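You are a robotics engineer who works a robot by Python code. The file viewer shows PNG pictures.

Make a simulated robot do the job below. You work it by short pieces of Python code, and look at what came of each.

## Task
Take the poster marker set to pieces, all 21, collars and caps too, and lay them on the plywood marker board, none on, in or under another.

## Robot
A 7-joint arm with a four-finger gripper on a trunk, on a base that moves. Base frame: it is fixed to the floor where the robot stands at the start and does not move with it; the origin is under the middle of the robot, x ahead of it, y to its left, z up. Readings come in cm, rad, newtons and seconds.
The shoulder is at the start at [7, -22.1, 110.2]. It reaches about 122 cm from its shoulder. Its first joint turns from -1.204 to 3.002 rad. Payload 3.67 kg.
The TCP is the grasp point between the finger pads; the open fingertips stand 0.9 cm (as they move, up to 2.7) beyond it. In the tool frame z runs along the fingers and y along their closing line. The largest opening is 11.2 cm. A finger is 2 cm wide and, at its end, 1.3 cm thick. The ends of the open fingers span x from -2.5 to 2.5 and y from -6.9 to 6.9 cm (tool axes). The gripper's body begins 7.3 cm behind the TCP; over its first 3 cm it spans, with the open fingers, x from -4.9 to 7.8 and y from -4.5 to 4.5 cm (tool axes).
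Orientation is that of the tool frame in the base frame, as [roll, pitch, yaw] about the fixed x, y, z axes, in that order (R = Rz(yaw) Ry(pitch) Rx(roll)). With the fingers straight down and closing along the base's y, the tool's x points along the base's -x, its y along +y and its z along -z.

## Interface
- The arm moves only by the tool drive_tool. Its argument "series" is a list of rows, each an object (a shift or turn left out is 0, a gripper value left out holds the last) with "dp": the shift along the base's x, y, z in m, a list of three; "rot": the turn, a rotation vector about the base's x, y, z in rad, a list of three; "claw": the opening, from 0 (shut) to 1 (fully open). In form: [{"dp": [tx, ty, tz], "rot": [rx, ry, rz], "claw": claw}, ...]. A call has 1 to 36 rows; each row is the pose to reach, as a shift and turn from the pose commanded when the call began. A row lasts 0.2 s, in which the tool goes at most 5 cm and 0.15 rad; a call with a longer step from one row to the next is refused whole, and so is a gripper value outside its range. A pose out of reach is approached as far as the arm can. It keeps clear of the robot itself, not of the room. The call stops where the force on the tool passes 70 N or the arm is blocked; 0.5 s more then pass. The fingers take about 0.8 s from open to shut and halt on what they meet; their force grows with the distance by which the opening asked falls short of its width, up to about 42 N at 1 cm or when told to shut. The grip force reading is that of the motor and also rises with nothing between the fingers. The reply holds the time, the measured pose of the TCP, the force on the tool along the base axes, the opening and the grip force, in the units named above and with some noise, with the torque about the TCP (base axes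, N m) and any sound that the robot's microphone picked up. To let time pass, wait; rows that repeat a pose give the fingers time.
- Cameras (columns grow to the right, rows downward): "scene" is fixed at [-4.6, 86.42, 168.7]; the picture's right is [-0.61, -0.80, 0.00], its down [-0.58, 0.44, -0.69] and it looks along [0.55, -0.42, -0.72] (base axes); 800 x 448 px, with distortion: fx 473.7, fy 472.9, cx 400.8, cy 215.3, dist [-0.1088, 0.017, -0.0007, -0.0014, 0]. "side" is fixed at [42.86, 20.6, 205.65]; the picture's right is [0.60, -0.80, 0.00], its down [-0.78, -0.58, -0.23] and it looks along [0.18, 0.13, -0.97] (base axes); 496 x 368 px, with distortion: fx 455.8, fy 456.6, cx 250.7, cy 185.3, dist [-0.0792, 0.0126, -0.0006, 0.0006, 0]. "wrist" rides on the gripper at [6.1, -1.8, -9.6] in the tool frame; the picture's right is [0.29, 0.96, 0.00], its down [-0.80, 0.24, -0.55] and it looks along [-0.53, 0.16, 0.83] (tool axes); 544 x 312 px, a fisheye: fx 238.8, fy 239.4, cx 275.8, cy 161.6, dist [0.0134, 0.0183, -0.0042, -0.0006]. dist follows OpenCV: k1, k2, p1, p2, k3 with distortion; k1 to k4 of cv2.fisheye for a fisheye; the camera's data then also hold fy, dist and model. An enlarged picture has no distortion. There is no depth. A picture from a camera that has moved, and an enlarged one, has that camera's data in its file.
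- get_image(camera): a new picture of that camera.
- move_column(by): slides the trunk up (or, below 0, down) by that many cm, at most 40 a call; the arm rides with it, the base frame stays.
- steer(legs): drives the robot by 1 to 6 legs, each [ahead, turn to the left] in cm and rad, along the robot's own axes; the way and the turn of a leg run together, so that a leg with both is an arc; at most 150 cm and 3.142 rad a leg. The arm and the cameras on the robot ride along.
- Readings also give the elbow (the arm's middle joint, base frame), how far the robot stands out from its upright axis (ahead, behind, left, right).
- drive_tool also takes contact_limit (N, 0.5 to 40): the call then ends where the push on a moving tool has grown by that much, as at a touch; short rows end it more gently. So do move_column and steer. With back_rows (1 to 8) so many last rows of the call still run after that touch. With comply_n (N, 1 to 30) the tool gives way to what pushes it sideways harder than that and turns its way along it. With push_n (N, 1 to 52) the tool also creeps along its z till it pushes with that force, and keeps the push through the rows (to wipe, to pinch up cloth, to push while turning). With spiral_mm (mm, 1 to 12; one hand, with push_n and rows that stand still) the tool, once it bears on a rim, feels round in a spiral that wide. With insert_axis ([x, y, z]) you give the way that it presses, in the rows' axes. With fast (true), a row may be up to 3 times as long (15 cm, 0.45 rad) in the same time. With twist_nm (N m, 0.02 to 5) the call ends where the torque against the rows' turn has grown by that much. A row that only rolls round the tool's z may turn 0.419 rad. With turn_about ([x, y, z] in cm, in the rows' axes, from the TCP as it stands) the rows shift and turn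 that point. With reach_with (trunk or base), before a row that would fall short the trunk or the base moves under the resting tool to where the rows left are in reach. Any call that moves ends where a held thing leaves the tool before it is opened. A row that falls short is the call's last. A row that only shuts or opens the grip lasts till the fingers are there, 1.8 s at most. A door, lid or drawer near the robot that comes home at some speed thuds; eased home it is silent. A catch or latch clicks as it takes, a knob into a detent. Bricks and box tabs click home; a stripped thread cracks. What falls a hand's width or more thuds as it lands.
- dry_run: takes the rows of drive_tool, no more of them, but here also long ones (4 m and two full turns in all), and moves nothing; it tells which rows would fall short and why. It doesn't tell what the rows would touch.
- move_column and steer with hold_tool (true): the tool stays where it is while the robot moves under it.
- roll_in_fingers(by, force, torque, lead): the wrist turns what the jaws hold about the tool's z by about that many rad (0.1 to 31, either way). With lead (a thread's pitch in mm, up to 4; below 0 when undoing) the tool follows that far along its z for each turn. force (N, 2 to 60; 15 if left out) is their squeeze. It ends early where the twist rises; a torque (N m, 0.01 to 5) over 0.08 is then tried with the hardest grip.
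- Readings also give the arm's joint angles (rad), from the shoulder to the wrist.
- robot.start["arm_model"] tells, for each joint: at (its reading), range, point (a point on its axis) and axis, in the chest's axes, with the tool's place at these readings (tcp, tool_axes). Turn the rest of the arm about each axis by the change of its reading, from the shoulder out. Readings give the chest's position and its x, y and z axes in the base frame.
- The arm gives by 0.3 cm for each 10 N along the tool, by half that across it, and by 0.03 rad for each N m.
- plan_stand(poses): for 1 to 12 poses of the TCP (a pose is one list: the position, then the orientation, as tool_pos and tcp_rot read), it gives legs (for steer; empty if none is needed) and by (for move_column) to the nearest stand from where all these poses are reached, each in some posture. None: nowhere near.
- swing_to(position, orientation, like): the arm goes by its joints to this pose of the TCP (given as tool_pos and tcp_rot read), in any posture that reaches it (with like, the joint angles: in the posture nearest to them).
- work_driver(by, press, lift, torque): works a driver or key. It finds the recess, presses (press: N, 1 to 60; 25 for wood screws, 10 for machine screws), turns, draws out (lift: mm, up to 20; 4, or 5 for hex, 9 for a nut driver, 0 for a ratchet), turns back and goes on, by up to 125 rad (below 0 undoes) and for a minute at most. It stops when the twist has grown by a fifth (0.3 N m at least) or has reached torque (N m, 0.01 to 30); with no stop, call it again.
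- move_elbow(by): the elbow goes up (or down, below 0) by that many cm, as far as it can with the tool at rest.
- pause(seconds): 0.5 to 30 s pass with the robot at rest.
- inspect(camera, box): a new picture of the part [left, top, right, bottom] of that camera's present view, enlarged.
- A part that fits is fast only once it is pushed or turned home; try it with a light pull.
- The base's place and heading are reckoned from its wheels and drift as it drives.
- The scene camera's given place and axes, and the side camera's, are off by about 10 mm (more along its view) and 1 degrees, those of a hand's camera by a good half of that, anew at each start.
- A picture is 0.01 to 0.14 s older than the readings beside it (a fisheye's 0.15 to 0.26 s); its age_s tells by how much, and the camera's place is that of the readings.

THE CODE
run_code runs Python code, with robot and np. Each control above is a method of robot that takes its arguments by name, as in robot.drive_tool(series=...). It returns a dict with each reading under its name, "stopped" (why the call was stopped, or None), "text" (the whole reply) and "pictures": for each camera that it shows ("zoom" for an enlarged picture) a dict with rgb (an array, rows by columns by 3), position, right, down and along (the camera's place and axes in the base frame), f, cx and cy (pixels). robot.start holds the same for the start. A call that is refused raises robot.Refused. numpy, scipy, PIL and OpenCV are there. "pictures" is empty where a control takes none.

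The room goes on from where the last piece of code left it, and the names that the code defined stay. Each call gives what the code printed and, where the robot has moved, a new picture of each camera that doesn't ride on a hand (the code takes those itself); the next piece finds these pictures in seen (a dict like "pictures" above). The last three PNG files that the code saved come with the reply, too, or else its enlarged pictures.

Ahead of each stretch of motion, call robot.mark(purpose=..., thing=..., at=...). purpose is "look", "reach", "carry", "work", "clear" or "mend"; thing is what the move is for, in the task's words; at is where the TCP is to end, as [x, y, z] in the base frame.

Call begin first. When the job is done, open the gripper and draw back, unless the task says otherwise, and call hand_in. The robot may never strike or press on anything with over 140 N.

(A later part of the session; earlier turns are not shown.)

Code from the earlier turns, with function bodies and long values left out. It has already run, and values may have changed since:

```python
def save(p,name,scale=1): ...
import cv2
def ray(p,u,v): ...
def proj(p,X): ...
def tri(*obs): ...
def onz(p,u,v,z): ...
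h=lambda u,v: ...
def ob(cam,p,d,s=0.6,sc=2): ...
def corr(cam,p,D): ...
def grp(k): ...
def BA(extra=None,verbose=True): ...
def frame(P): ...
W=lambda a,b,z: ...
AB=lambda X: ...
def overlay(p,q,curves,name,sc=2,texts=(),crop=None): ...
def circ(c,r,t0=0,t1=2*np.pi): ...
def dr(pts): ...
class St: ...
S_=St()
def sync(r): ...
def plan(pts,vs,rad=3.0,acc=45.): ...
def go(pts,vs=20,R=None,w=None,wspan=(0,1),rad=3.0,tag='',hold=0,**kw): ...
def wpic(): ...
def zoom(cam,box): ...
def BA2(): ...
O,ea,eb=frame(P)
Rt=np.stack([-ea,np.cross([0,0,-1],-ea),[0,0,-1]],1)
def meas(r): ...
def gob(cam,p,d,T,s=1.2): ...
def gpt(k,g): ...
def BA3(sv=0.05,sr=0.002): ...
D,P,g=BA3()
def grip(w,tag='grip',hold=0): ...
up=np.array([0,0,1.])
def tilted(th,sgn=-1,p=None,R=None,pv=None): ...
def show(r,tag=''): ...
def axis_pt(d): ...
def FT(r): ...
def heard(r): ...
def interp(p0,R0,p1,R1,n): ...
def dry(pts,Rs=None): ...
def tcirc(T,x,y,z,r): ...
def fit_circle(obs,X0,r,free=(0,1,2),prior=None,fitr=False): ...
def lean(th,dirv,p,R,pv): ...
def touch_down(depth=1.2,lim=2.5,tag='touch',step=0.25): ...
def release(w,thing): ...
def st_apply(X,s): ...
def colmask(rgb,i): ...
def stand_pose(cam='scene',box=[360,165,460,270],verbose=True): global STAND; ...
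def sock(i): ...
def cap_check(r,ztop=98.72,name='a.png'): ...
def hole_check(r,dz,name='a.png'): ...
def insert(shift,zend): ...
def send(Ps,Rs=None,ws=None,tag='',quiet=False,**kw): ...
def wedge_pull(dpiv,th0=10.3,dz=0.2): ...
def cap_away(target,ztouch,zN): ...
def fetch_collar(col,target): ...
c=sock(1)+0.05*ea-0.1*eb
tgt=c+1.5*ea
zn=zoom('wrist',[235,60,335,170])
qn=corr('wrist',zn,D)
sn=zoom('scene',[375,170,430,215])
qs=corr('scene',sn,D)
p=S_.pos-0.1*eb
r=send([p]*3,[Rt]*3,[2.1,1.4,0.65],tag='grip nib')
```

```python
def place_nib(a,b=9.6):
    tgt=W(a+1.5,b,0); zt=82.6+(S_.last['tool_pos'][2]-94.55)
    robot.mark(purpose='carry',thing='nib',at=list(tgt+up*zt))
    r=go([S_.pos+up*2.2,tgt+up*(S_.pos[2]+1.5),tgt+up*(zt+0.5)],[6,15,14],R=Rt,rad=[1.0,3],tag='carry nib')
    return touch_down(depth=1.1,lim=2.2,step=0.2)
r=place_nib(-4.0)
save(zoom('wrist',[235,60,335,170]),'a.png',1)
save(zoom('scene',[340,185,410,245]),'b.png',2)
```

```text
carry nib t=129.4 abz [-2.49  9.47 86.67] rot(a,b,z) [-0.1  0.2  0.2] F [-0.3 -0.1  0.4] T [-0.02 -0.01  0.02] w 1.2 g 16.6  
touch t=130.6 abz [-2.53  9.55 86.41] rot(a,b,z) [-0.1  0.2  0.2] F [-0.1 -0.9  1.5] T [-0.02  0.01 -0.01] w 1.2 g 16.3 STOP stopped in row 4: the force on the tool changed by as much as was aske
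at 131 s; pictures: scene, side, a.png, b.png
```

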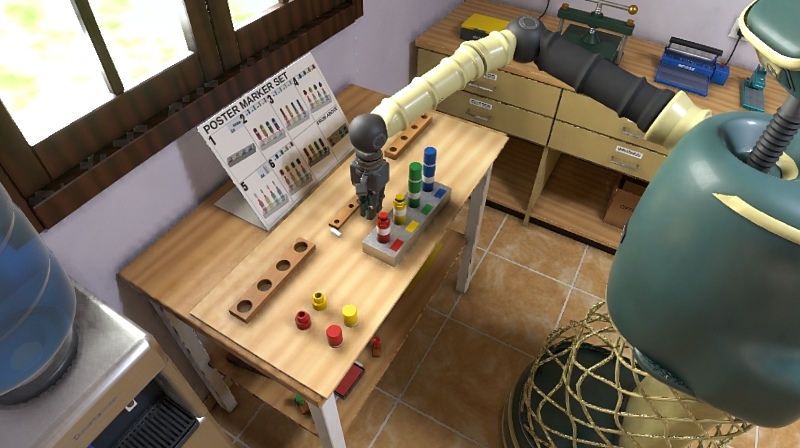

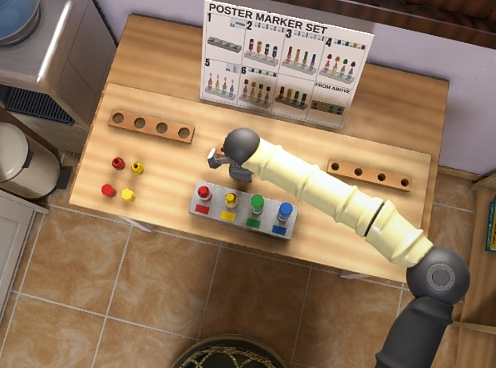

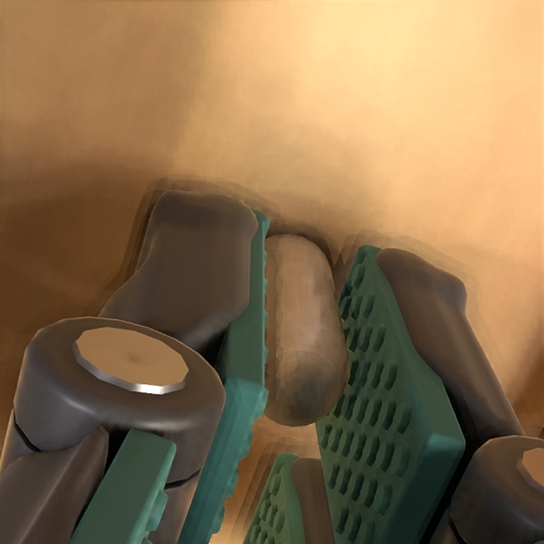

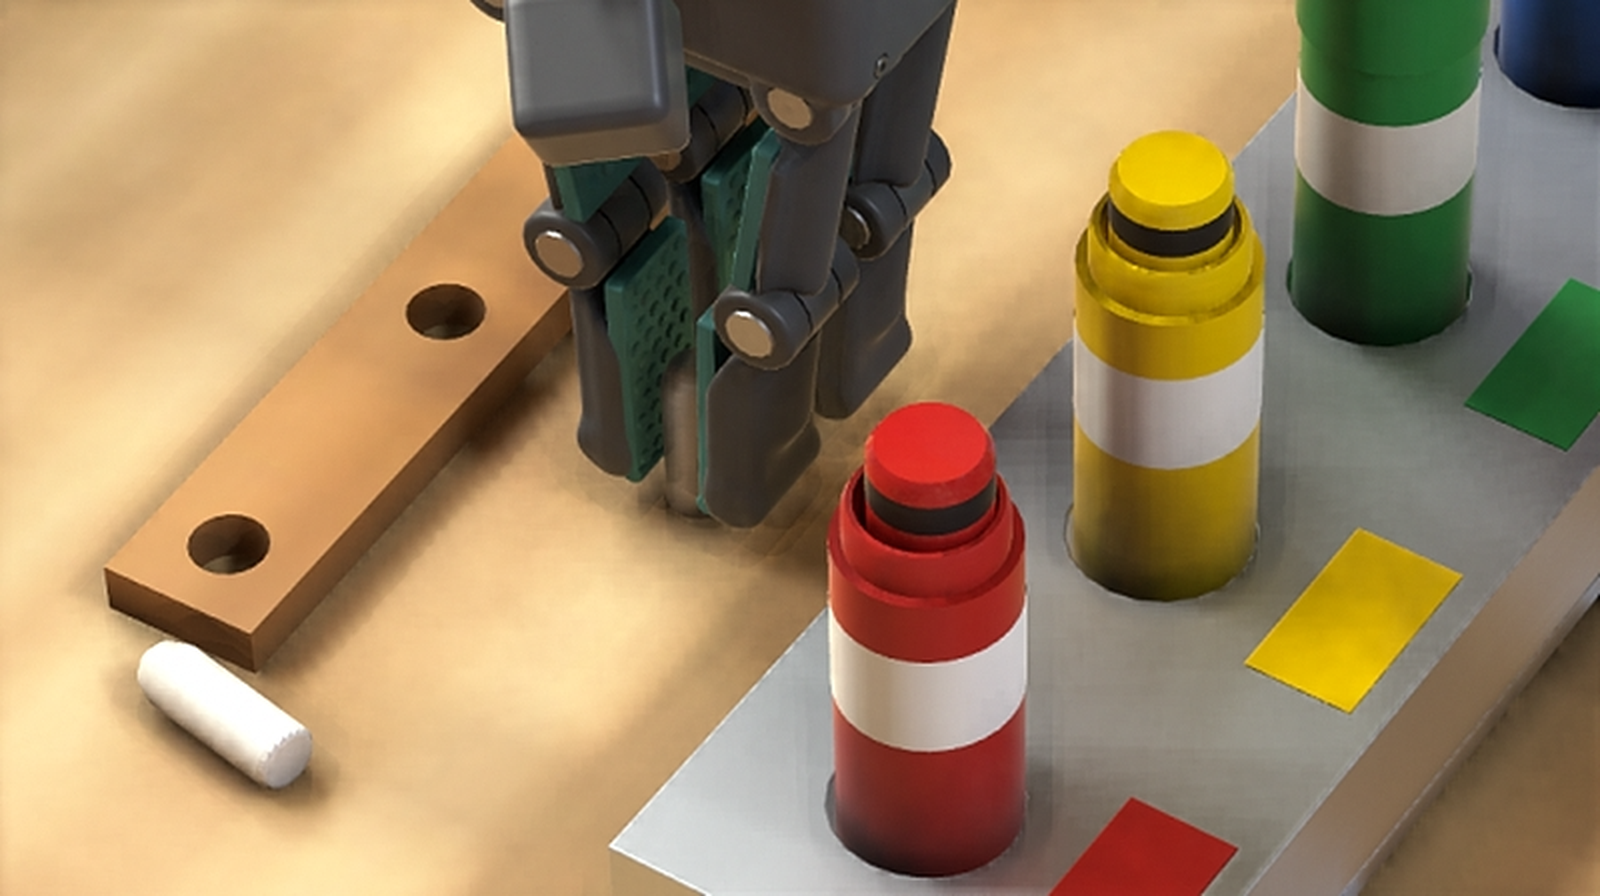

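```python
def take_top(i,col):
    c=sock(i)-0.05*ea
    robot.mark(purpose='reach',thing=col+' cap',at=list(c+up*97.8))
    p=S_.pos.copy()
    r=go([p+up*4,np.r_[p[:2],104.5],c+up*104.5,c+up*97.8],[7,20,18,9],R=Rt,rad=[0,4,2.2],w=4.6,wspan=(0.2,0.55),tag='to '+col)
    robot.mark(purpose='work',thing=col+' cap and collar',at=list(c-0.7*ea+up*97.9))
    r=grip(0.0); pG=S_.pos.copy()
    r=send([pG-0.25*ea+0.05*up,pG-0.5*ea+0.1*up,pG-0.72*ea+0.1*up],[Rt]*3,tag='lean'); F,T=FT(r)
    for k in range(2):
        if heard(r) or F[0]>5.5: break
        p1=S_.pos-ea*0.15+0.05*up; r=send([p1],[Rt],tag='lean%d'%k); F,T=FT(r)
    return r,pG
release(2.7,'nib')
r,pG=take_top(2,'green')
save(zoom('wrist',[235,60,325,160]),'a.png',1)
save(zoom('scene',[345,160,445,245]),'b.png',2)
```

```text
open t=131.3 abz [-2.55  9.6  86.38] rot(a,b,z) [-0.1  0.2  0.2] F [-0.3  0.   0.2] T [-0.02  0.02  0.  ] w 2.69 g 0.2  
to green t=134.7 abz [ 3.37  0.47 97.92] rot(a,b,z) [0.  0.3 0. ] F [ 1.2 -0.4  0.1] T [ 0.   -0.04  0.  ] w 4.59 g 0.2  
grip t=135.4 abz [ 3.4   0.52 97.98] rot(a,b,z) [-0.1  0.3  0. ] F [ 0.  -0.2  0.2] T [-0.   -0.01 -0.01] w 2.93 g 41.7  
lean t=136.3 abz [ 2.7   0.47 98.03] rot(a,b,z) [ 0.  -0.3 -0.1] F [ 6.5 -0.1  2. ] T [-0.   -0.34  0.02] w 2.93 g 41.8  ['heard: pop']
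at 136 s; pictures: scene, side, a.png, b.png
```

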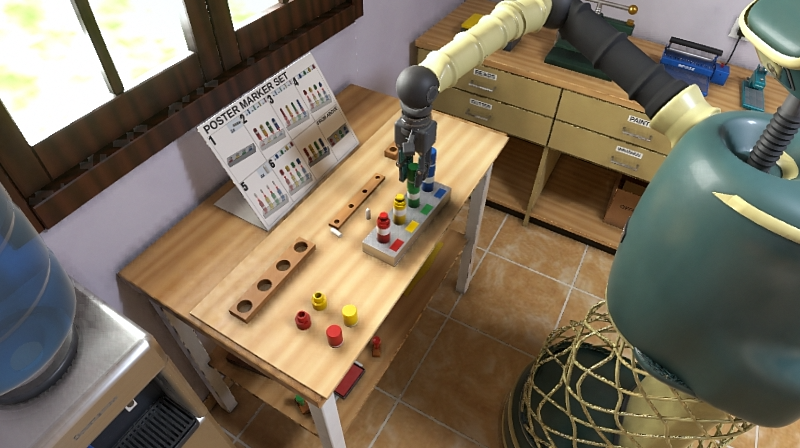

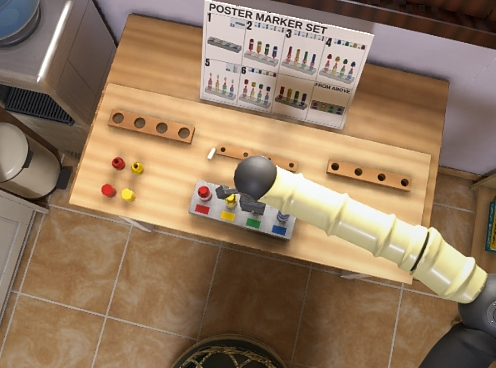

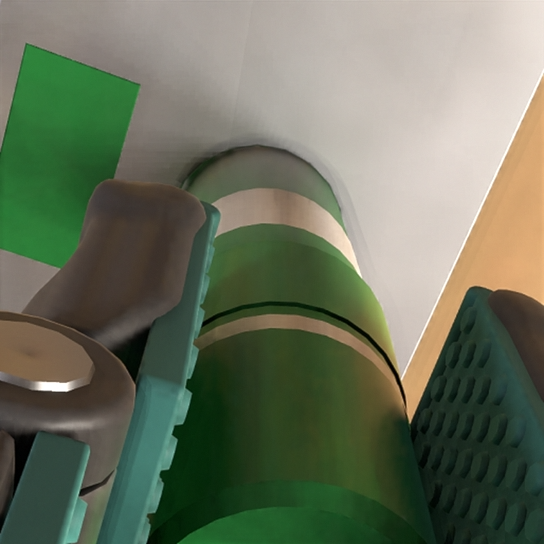

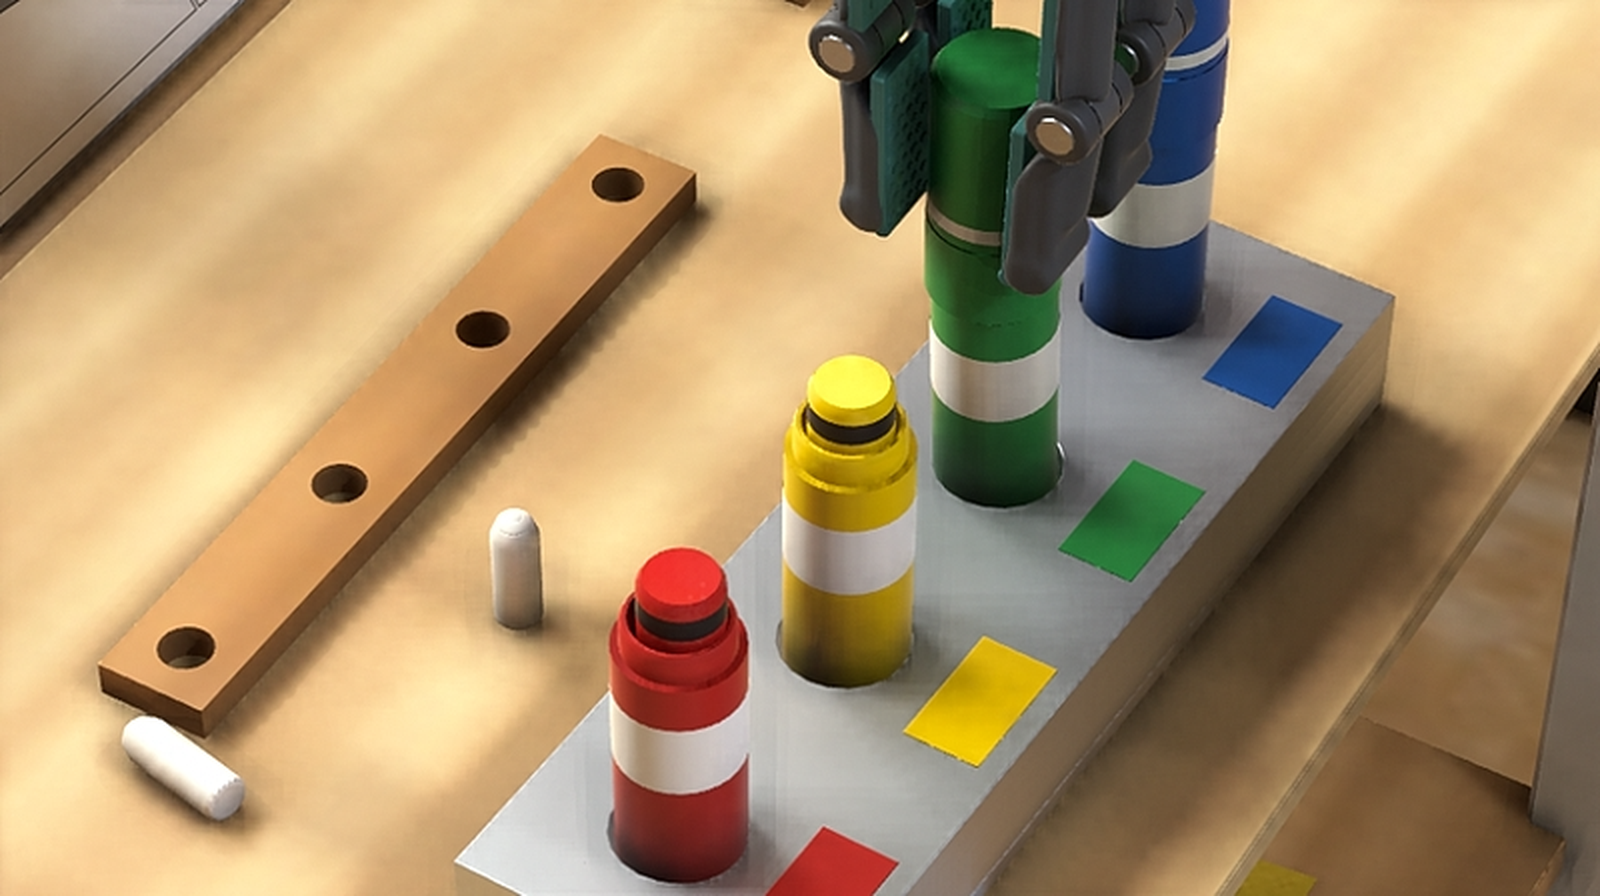

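```python
def to_hole(col,pG,dz):
    HO=W(-21.5,17.3,0)
    robot.mark(purpose='carry',thing=col+' cap with collar, to the rack hole',at=list(HO+up*(82.6+dz)))
    p=pG+up*0.3+0.02*ea
    r=go([p,p+up*4.9,p+up*9,HO+up*99.5,HO+up*(84.4+dz+0.55)],[2.5,3.5,7,20,10],R=Rt,rad=[0.2,0,1.5,4],tag='over hole',hold=1)
    s=zoom('scene',[280,228,325,258]); save(s,'b.png',2)
    z,q,T=hole_check(r,dz); return r
r=to_hole('green',pG,5.6)
save(zoom('scene',[360,160,445,250]),'c.png',1)
```

```text
over hole t=141.7 abz [-21.41  17.05  90.53] rot(a,b,z) [-0.1  0.2  0.1] F [-0.9  0.8 -1. ] T [-0.   -0.03  0.04] w 2.93 g 42.0
at 142 s; pictures: scene, side, b.png, a.png, c.png
```

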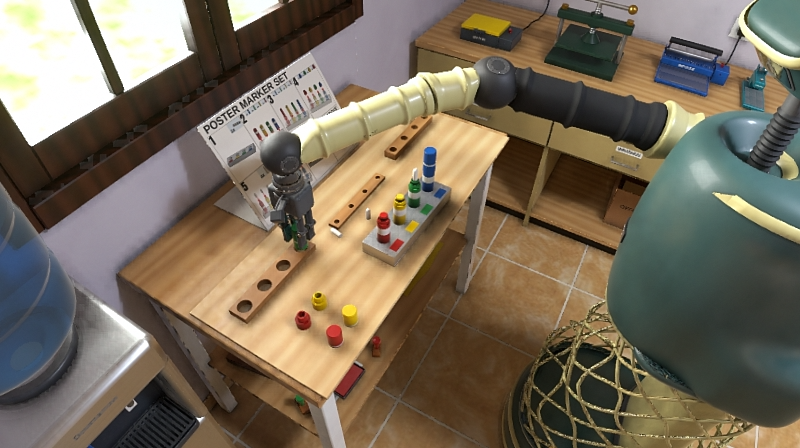

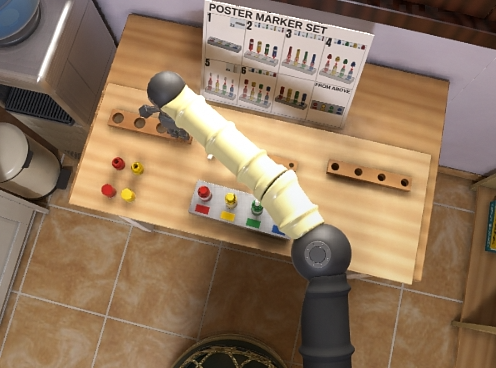

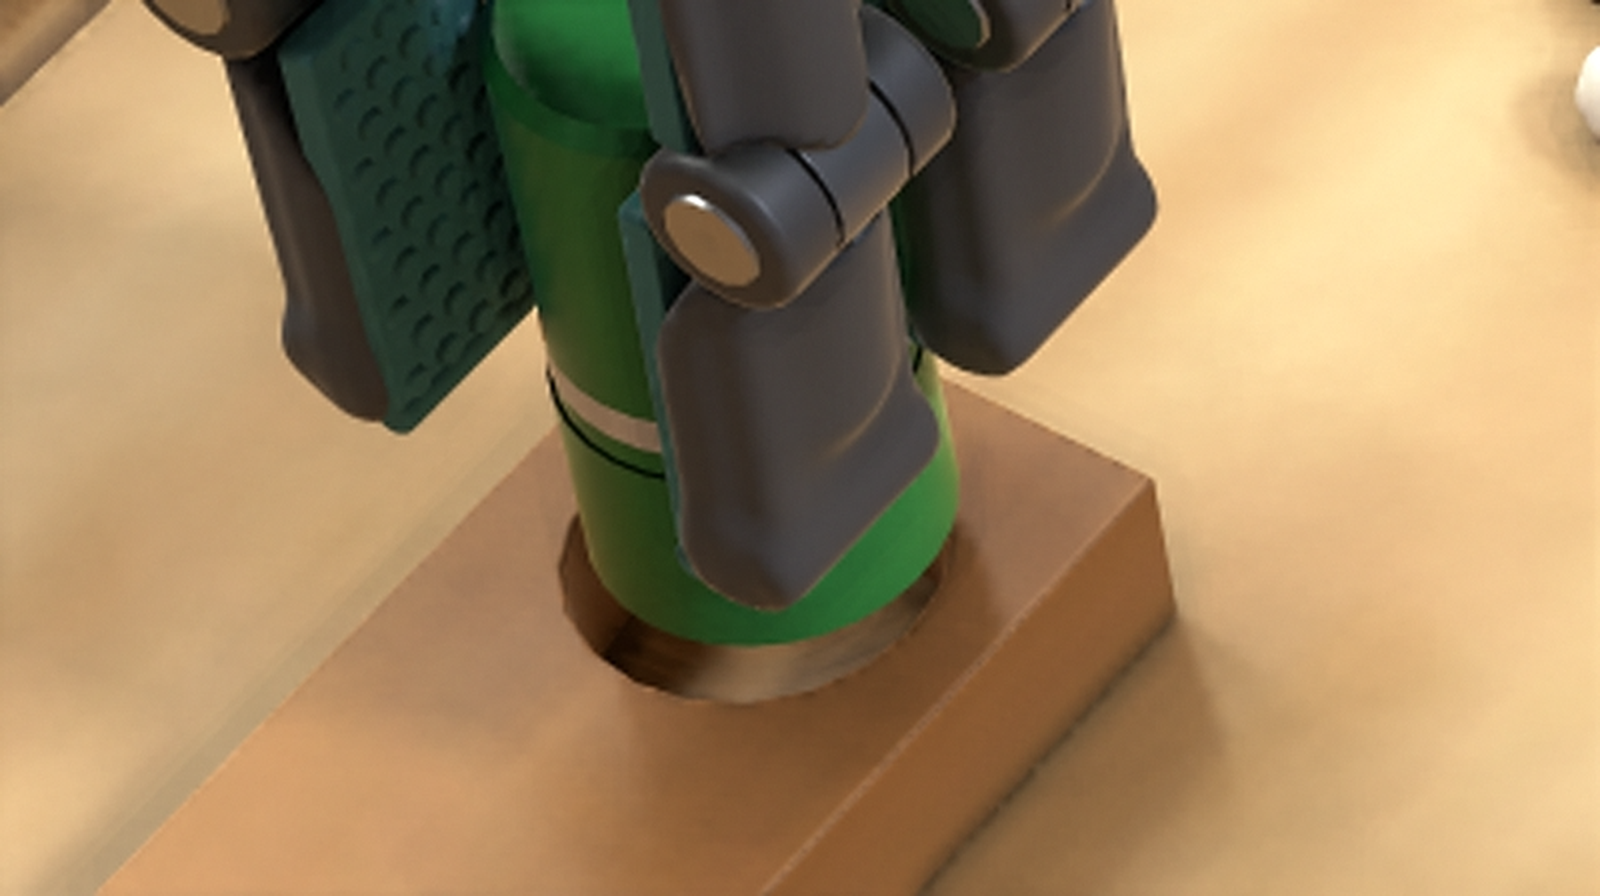

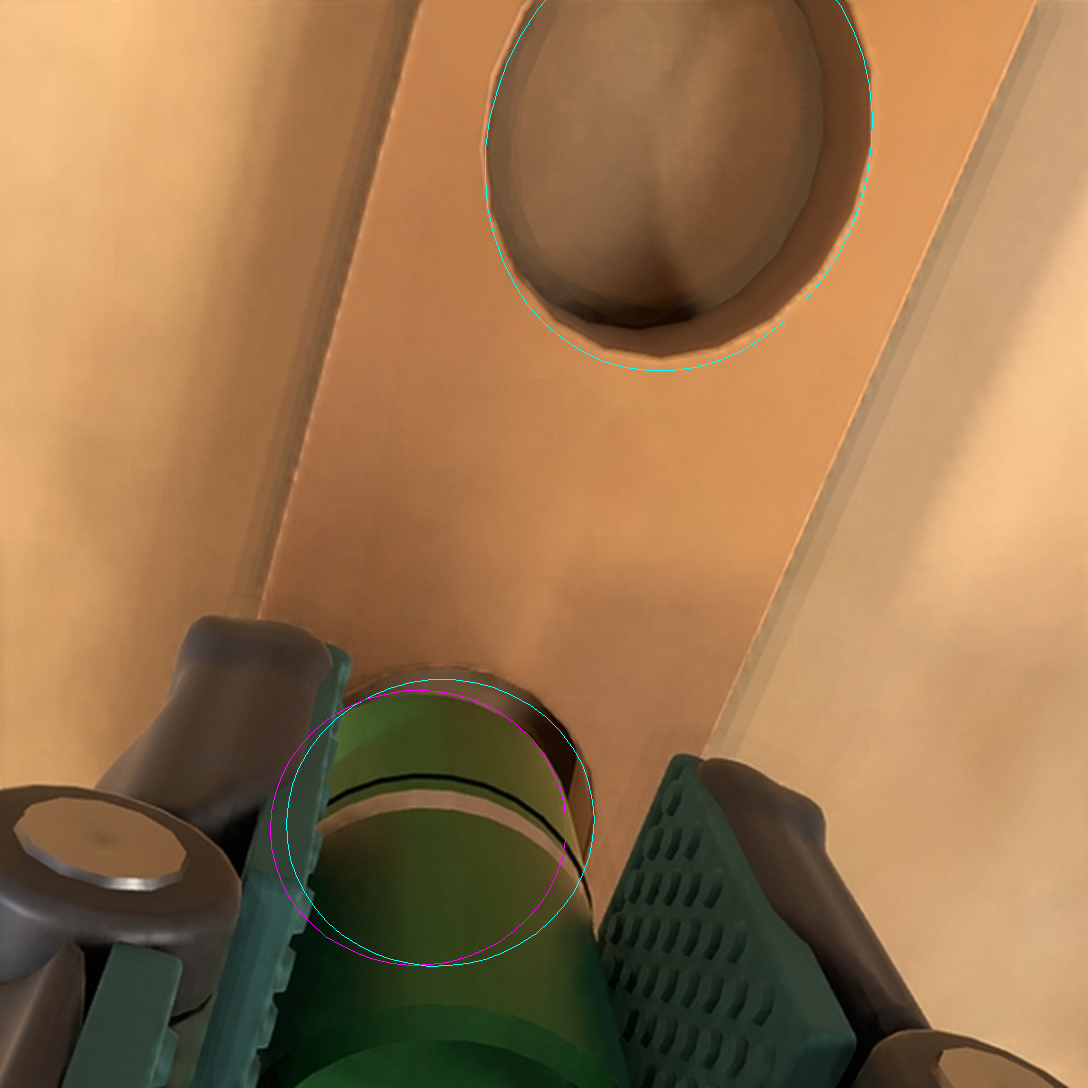

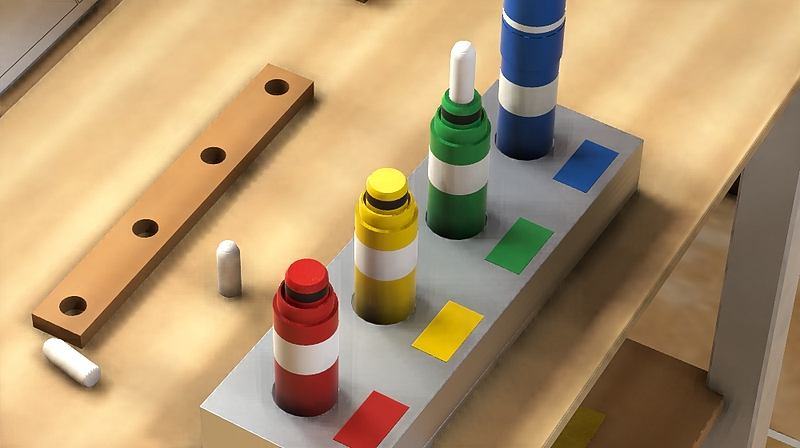

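```python
def seat(shift,dz):
    r=insert(shift,82.6+dz)
    if r['tool_pos'][2]>83.1+dz:
        r=send([S_.pos.copy()]*3,[S_.R]*3,tag='feel in',push_n=6,spiral_mm=2.5)
    return r
r=seat(-0.13*ea+0.17*eb,5.6)
save(zoom('scene',[270,222,330,265]),'b.png',1)
```

```text
insert t=142.9 abz [-21.52  17.27  89.81] rot(a,b,z) [-0.   0.3  0.1] F [-0.2  0.1  1.8] T [0.02 0.05 0.01] w 2.93 g 41.6 STOP stopped in row 4: the force on the tool changed by as much as was aske 
feel in t=148.5 abz [-21.44  17.29  88.15] rot(a,b,z) [-0.6  0.3  0.1] F [-0.5 -0.6  3.4] T [ 0.01 -0.04  0.  ] w 2.93 g 42.0 STOP stopped in row 3: it sank and bears again, or is held from two sides;  ['the tool went since the first touch: [0.05, -0.12, -1.77]']
at 148 s; pictures: scene, side, b.png
```

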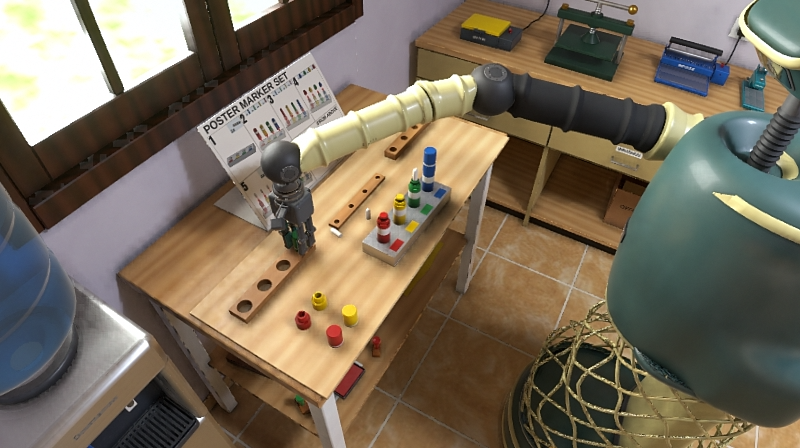

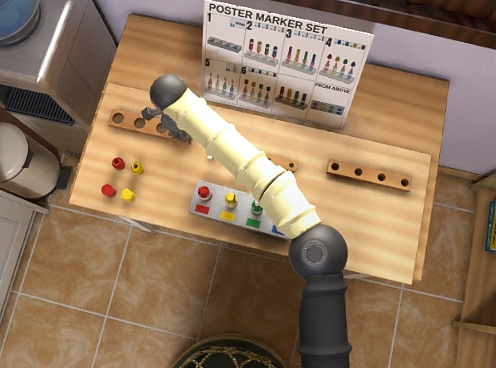

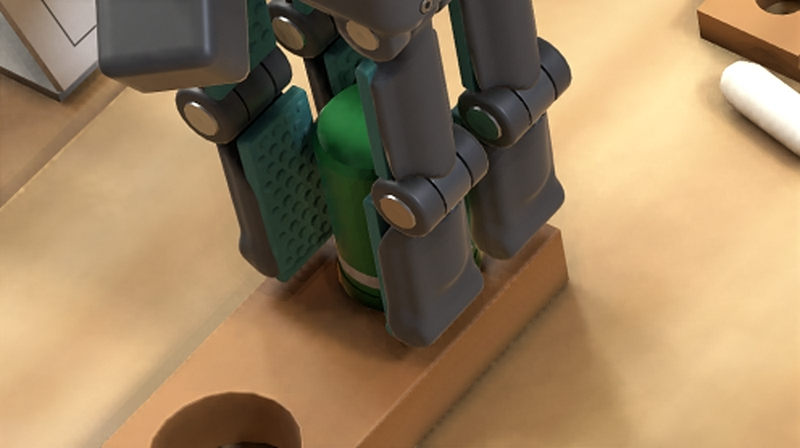

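```python
def wedge_pull(dpiv=4.5,th0=12.0,dz=0.2):
    p0=S_.pos.copy(); R0=Rt; pv=p0-up*dpiv
    def pose(th):
        p1,R1=lean(th,-eb,p0,R0,pv); return p1+up*dz*min(1,th/8),R1
    PR=[pose(t) for t in [th0*0.22,th0*0.55,th0*0.8,th0*0.93,th0]]
    r=send([x[0] for x in PR],[x[1] for x in PR],tag='lean%.1f'%th0); F,T=FT(r); th=th0
    for k in range(2):
        m=T[0]-0.045*F[1]
        if heard(r) or m<-0.55 or np.abs(F).max()>14: break
        th+=1.3; p1,R1=pose(th); r=send([p1,p1],[R1]*2,tag='lean%.1f'%th); F,T=FT(r)
    if heard(r): return r
    p1=S_.pos.copy(); d=up-0.12*eb
    r=send([p1+d*s for s in [0.25,0.5,0.7,0.85]],[S_.R]*4,tag='pull')
    for k in range(2):
        F,T=FT(r)
        if heard(r) or np.abs(F).max()>22 or T[0]-0.045*F[1]>-0.3: break
        p1=S_.pos+up*0.25; r=send([p1,p1],[S_.R]*2,tag='pull more')
    return r
robot.mark(purpose='work',thing='green cap',at=list(S_.pos-1.0*eb+0.8*up))
r=wedge_pull()
save(zoom('scene',[270,222,330,265]),'b.png',2)
```

```text
lean12.0 t=149.6 abz [-21.46  16.43  88.25] rot(a,b,z) [11.2  0.1  0. ] F [-0.6  2.2  1.8] T [-0.26 -0.01  0.06] w 2.89 g 41.2  
lean13.3 t=150.0 abz [-21.46  16.3   88.37] rot(a,b,z) [12.4  0.   0.2] F [1.4 1.9 2.7] T [-0.43 -0.    0.08] w 2.89 g 41.3  
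lean14.6 t=150.5 abz [-21.51  16.23  88.3 ] rot(a,b,z) [13.6  0.1 -0. ] F [-1.3  3.5  3.1] T [-0.57  0.02  0.08] w 2.89 g 41.8  
pull t=151.6 abz [-21.34  16.24  88.91] rot(a,b,z) [14.9 -0.  -0.3] F [0.5 2.1 1.6] T [ 0.03 -0.    0.01] w 2.89 g 41.4  ['heard: pop']
at 152 s; pictures: scene, side, b.png
```

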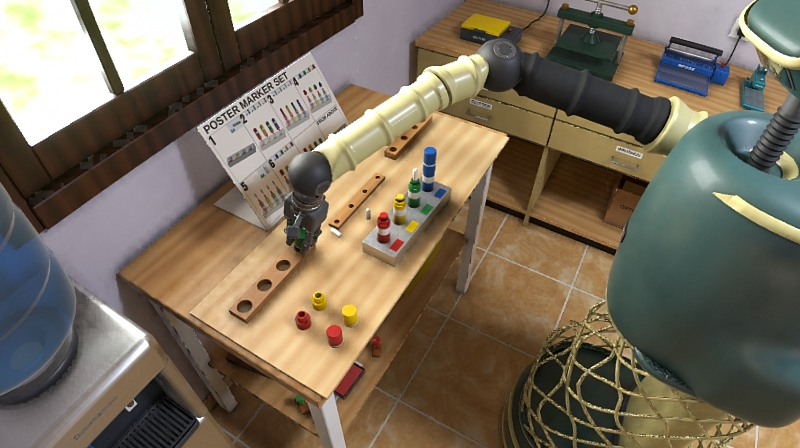

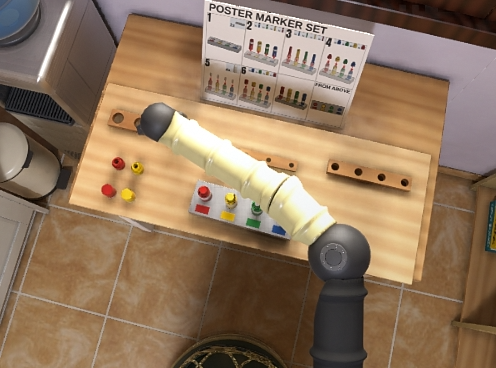

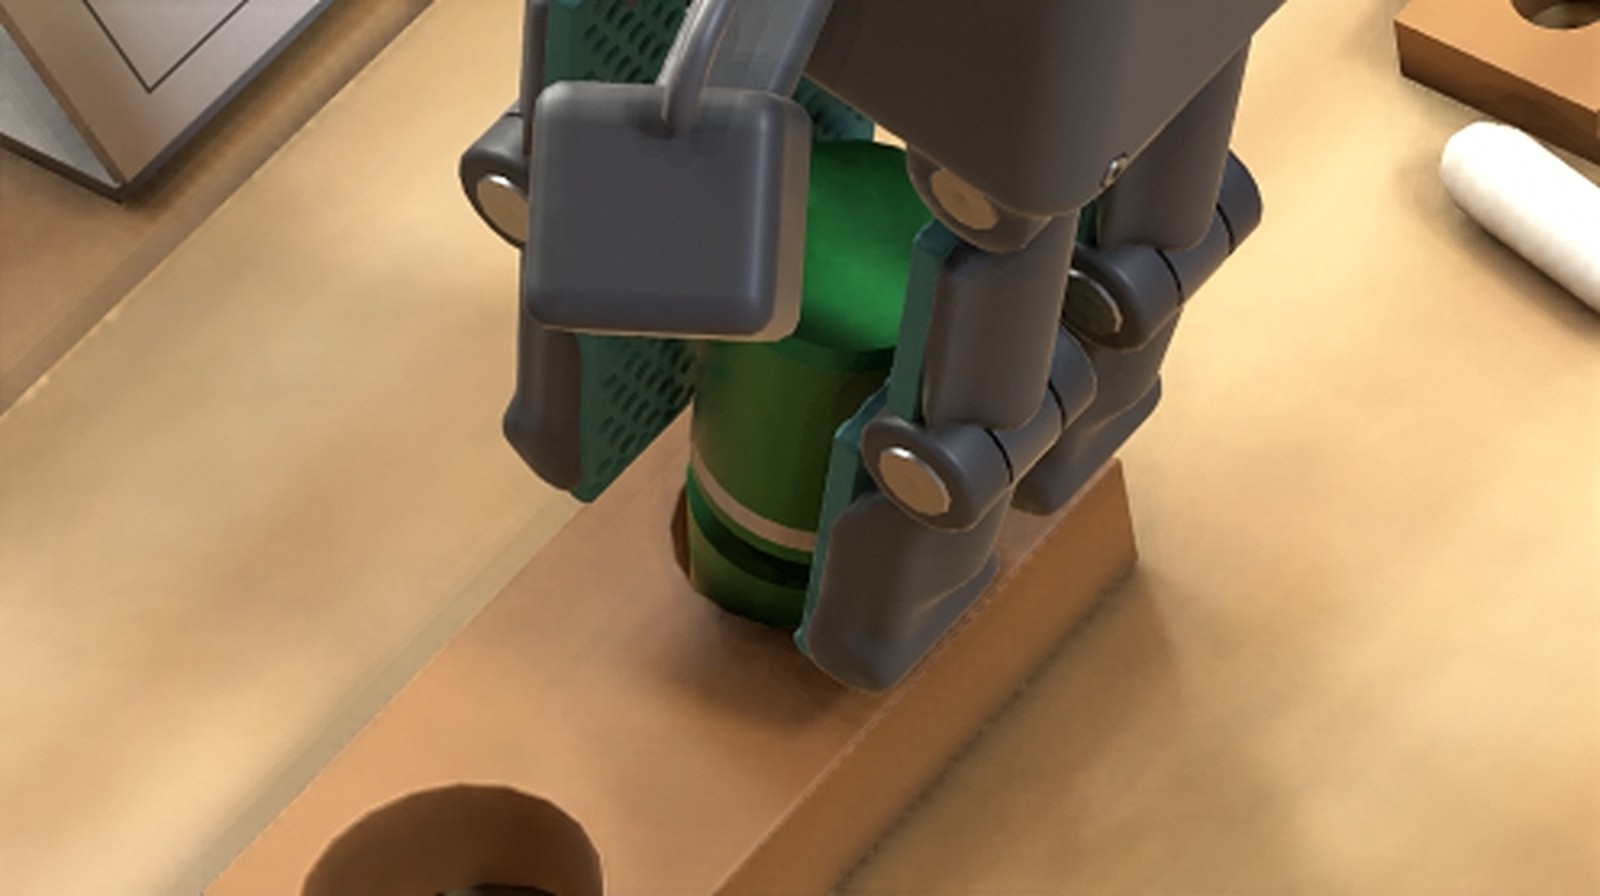

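```python
robot.mark(purpose='carry',thing='green cap',at=list(W(-26,-3.5,86)))
r=cap_away(W(-26,-3.5,0),86.05,89.4)
save(zoom('scene',[270,225,380,350]),'b.png',1)
save(zoom('scene',[280,228,325,258]),'a.png',1)
```

```text
cap away t=155.2 abz [-25.95  -3.45  86.32] rot(a,b,z) [-0.1 -0.1 -0.3] F [0.2 0.4 0. ] T [-0.01  0.04  0.02] w 2.89 g 42.0  
touch t=156.4 abz [-25.95  -3.53  86.  ] rot(a,b,z) [-0.1 -0.1 -0.3] F [-0.4 -1.  -0.2] T [0.02 0.01 0.01] w 2.89 g 41.3 STOP stopped in row 4: the force on the tool changed by as much as was aske
at 156 s; pictures: scene, side, b.png, a.png
```

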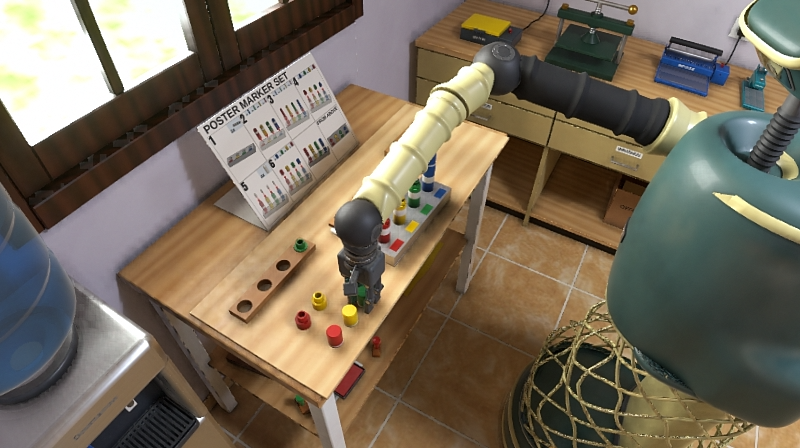

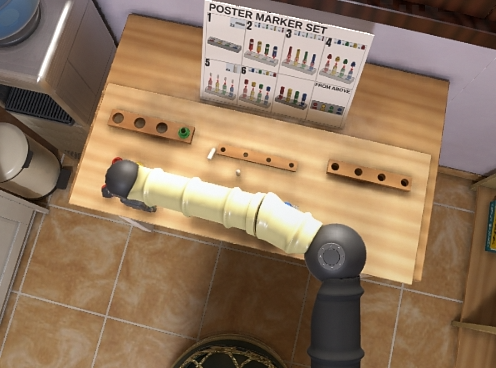

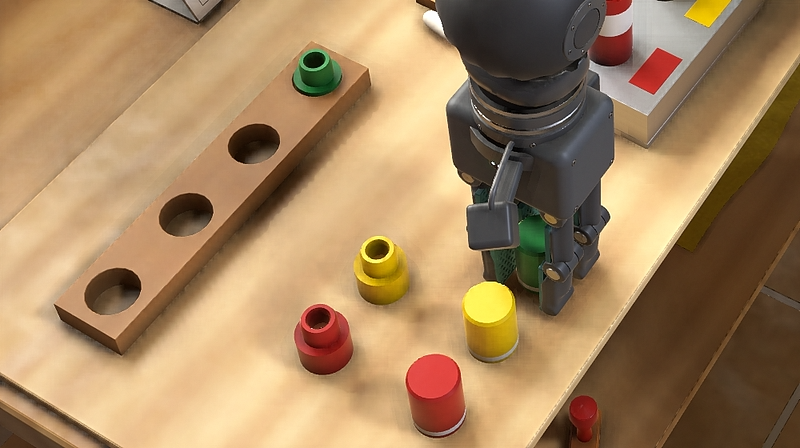

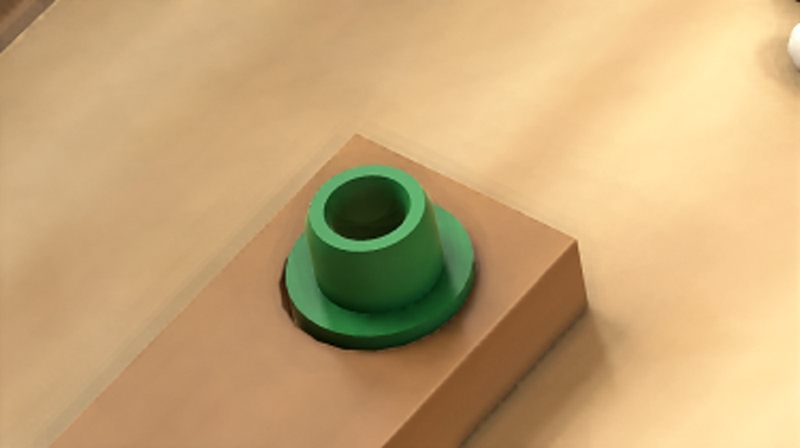

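```python
def fetch_collar(col,target,b=17.17):
    release(4.4,col+' cap')
    robot.mark(purpose='reach',thing=col+' collar',at=list(W(-21.36,b,87.85)))
    r=go([S_.pos+up*7,W(-21.36,b,92.5),W(-21.36,b,87.85)],[12,22,9],R=Rt,rad=[2.5,3],w=3.8,wspan=(0.3,0.6),tag='to collar')
    r=grip(1.45,'grip collar')
    save(zoom('wrist',[225,70,335,200]),'a.png',1)
    if not(1.6<r['gripper_width']<2.3 and np.abs(FT(r)[0]).max()<8): return r
    robot.mark(purpose='carry',thing=col+' collar',at=list(target+up*87.9))
    r=go([S_.pos+up*5,target+up*92.5,target+up*88.45],[6,20,10],R=Rt,rad=[1.5,3],tag='carry')
    return touch_down()
r=fetch_collar('green',W(-26,4.5,0))
z=stand_pose(); save(z,'b.png',2)
```

```text
open t=157.0 abz [-25.94  -3.52  85.98] rot(a,b,z) [-0.1 -0.1 -0.3] F [ 0.  -0.1  0.4] T [-0.02 -0.01 -0.01] w 4.36 g 0.0  
to collar t=159.7 abz [-21.4   17.31  87.92] rot(a,b,z) [-0.1  0.  -0.3] F [-0.2  0.5 -0.9] T [-0.    0.02 -0.01] w 3.78 g 0.0  
grip collar t=160.5 abz [-21.38  17.23  87.9 ] rot(a,b,z) [-0.   0.  -0.3] F [-0.2  0.4  0.3] T [ 0.02 -0.01 -0.01] w 1.83 g 10.9  
carry t=163.2 abz [-26.01   4.47  88.3 ] rot(a,b,z) [-0.1 -0.1 -0.3] F [-0.1  0.4  0. ] T [ 0.01 -0.01  0.02] w 1.83 g 10.5  
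touch t=164.4 abz [-26.05   4.42  87.93] rot(a,b,z) [-0.1 -0.1 -0.3] F [ 0.4 -0.6  1.3] T [-0.05  0.01 -0.04] w 1.83 g 11.4 STOP stopped in row 4: the force on the tool changed by as much as was aske 
stand [-0.18  0.54] -2.04 labels [0, 1, 2, 3] err 0.013
at 164 s; pictures: scene, side, a.png, b.png
```

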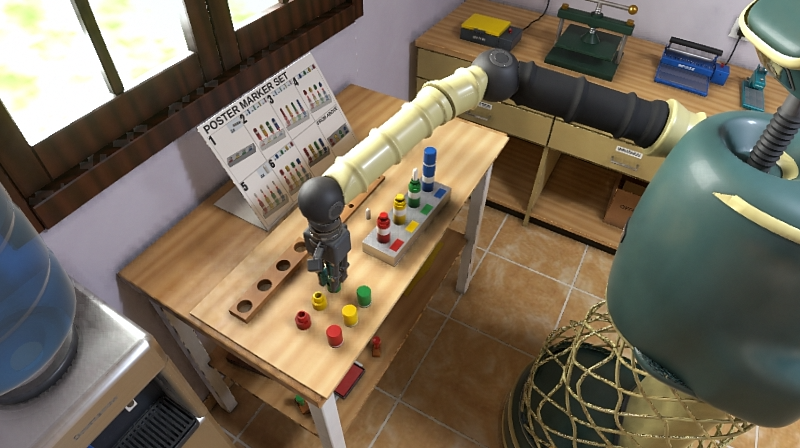

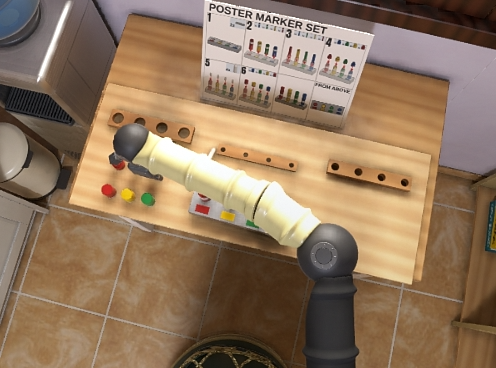

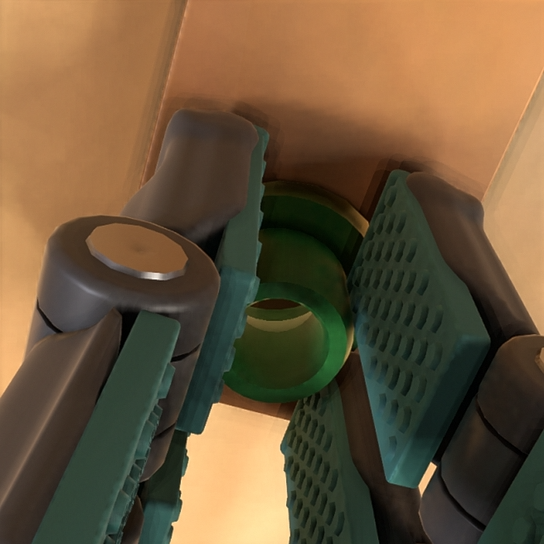

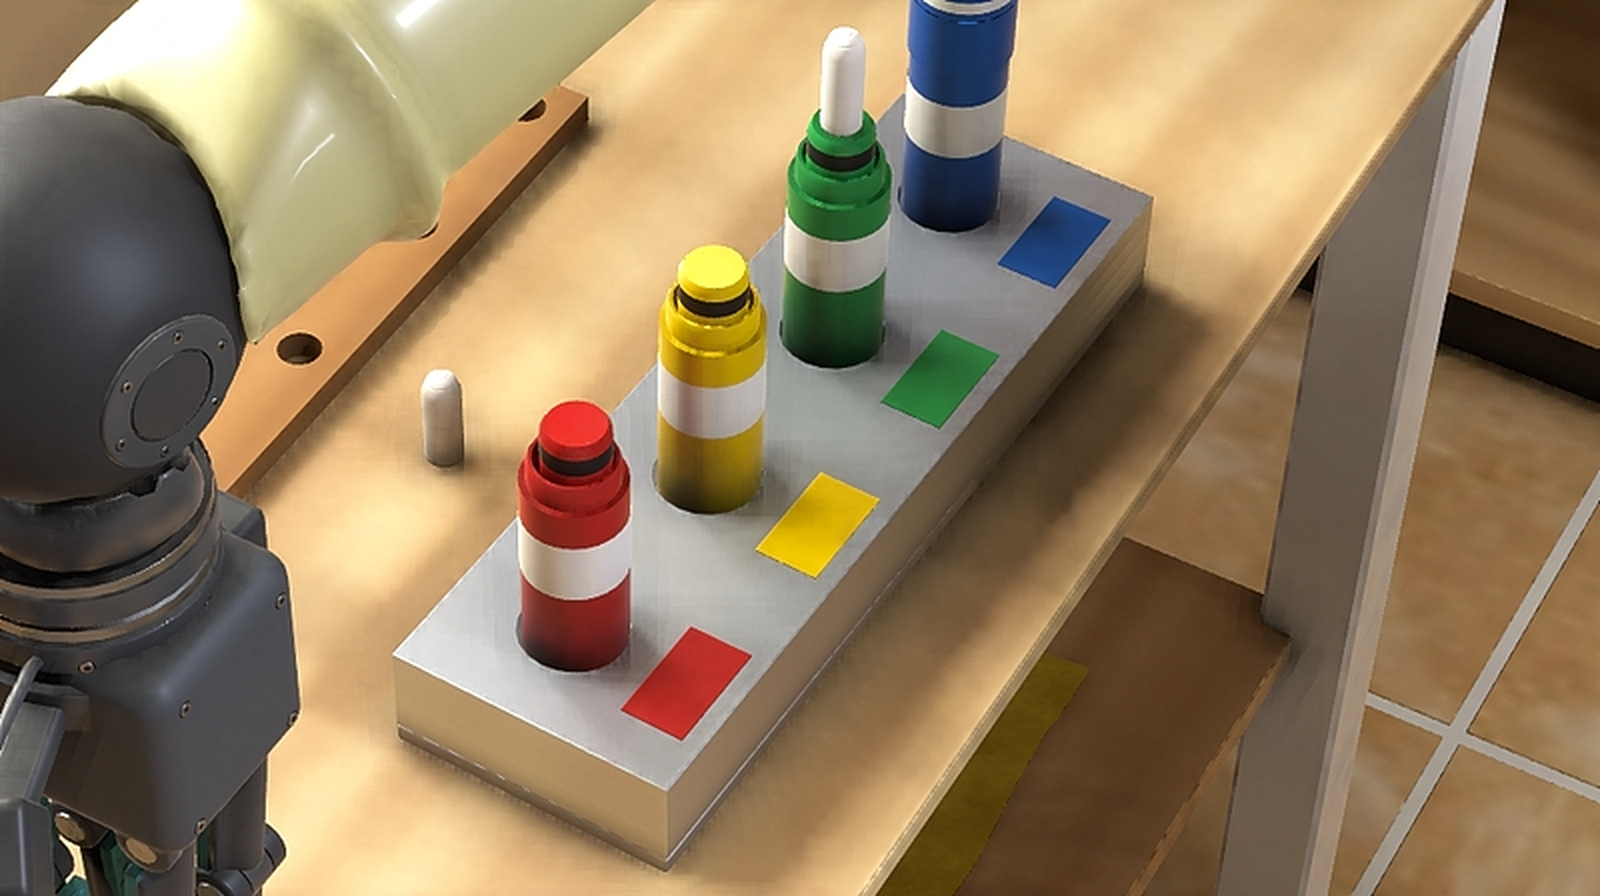

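```python
def nib_xy(i):
    c=sock(i); u,v=proj(corr('scene',robot.start['pictures']['scene'],D),c+up*96)[0]
    z=zoom('scene',[u-20,v-14,u+20,v+14]); q=corr('scene',z,D)
    hsv=cv2.cvtColor(np.asarray(z['rgb']).astype(np.uint8),cv2.COLOR_RGB2HSV); m=((hsv[...,1]<60)&(hsv[...,2]>120)).astype(np.uint8)
    n,lab,stt,cen=cv2.connectedComponentsWithStats(m); uv=proj(q,c+up*96)[0]; k=lab[int(uv[1]),int(uv[0])]
    ys,xs=np.nonzero(lab==k); yb=ys.max(); row=yb-28; xm=xs[ys==row].mean(); wd=(ys==row).sum()
    e=onz(q,xm-0.5,yb+0.5,94.55); d=e-q['position']; d[2]=0; X=e+0.6*d/np.linalg.norm(d)
    overlay(z,q,[(circ(X,0.6),(255,0,255))],'c.png',sc=1); print('nib',AB(X),'socket',AB(c)[:2],'width px',wd)
    return X*[1,1,0]
def reach_nib(c,col):
    tgt=c+1.5*ea
    robot.mark(purpose='reach',thing='nib of the %s marker'%col,at=list(tgt+up*98))
    return go([S_.pos+up*11,tgt-10*ea+up*104,tgt+up*104,tgt+up*98.0],[14,22,20,8],R=Rt,rad=[4,5,2.2],w=3.0,wspan=(0.2,0.6),tag='round nib',hold=1)
cN=nib_xy(2)
if np.linalg.norm(cN-sock(2))<0.5:
    release(3.6,'green collar'); r=reach_nib(cN,'green')
    save(zoom('wrist',[235,60,335,170]),'a.png',2)
```

```text
nib [ 3.37  0.49 94.55] socket [3.31 0.48] width px 68
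open t=165.0 abz [-26.04   4.44  87.9 ] rot(a,b,z) [-0.1 -0.1 -0.3] F [ 0.1 -0.2  0.2] T [-0.   -0.01 -0.01] w 3.64 g 0.0  
round nib t=168.7 abz [ 4.84  0.53 97.87] rot(a,b,z) [-0.   0.  -0.3] F [0.2 0.  0.2] T [ 0.03 -0.01  0.03] w 3.01 g 0.0
at 169 s; pictures: scene, side, c.png, a.png
```

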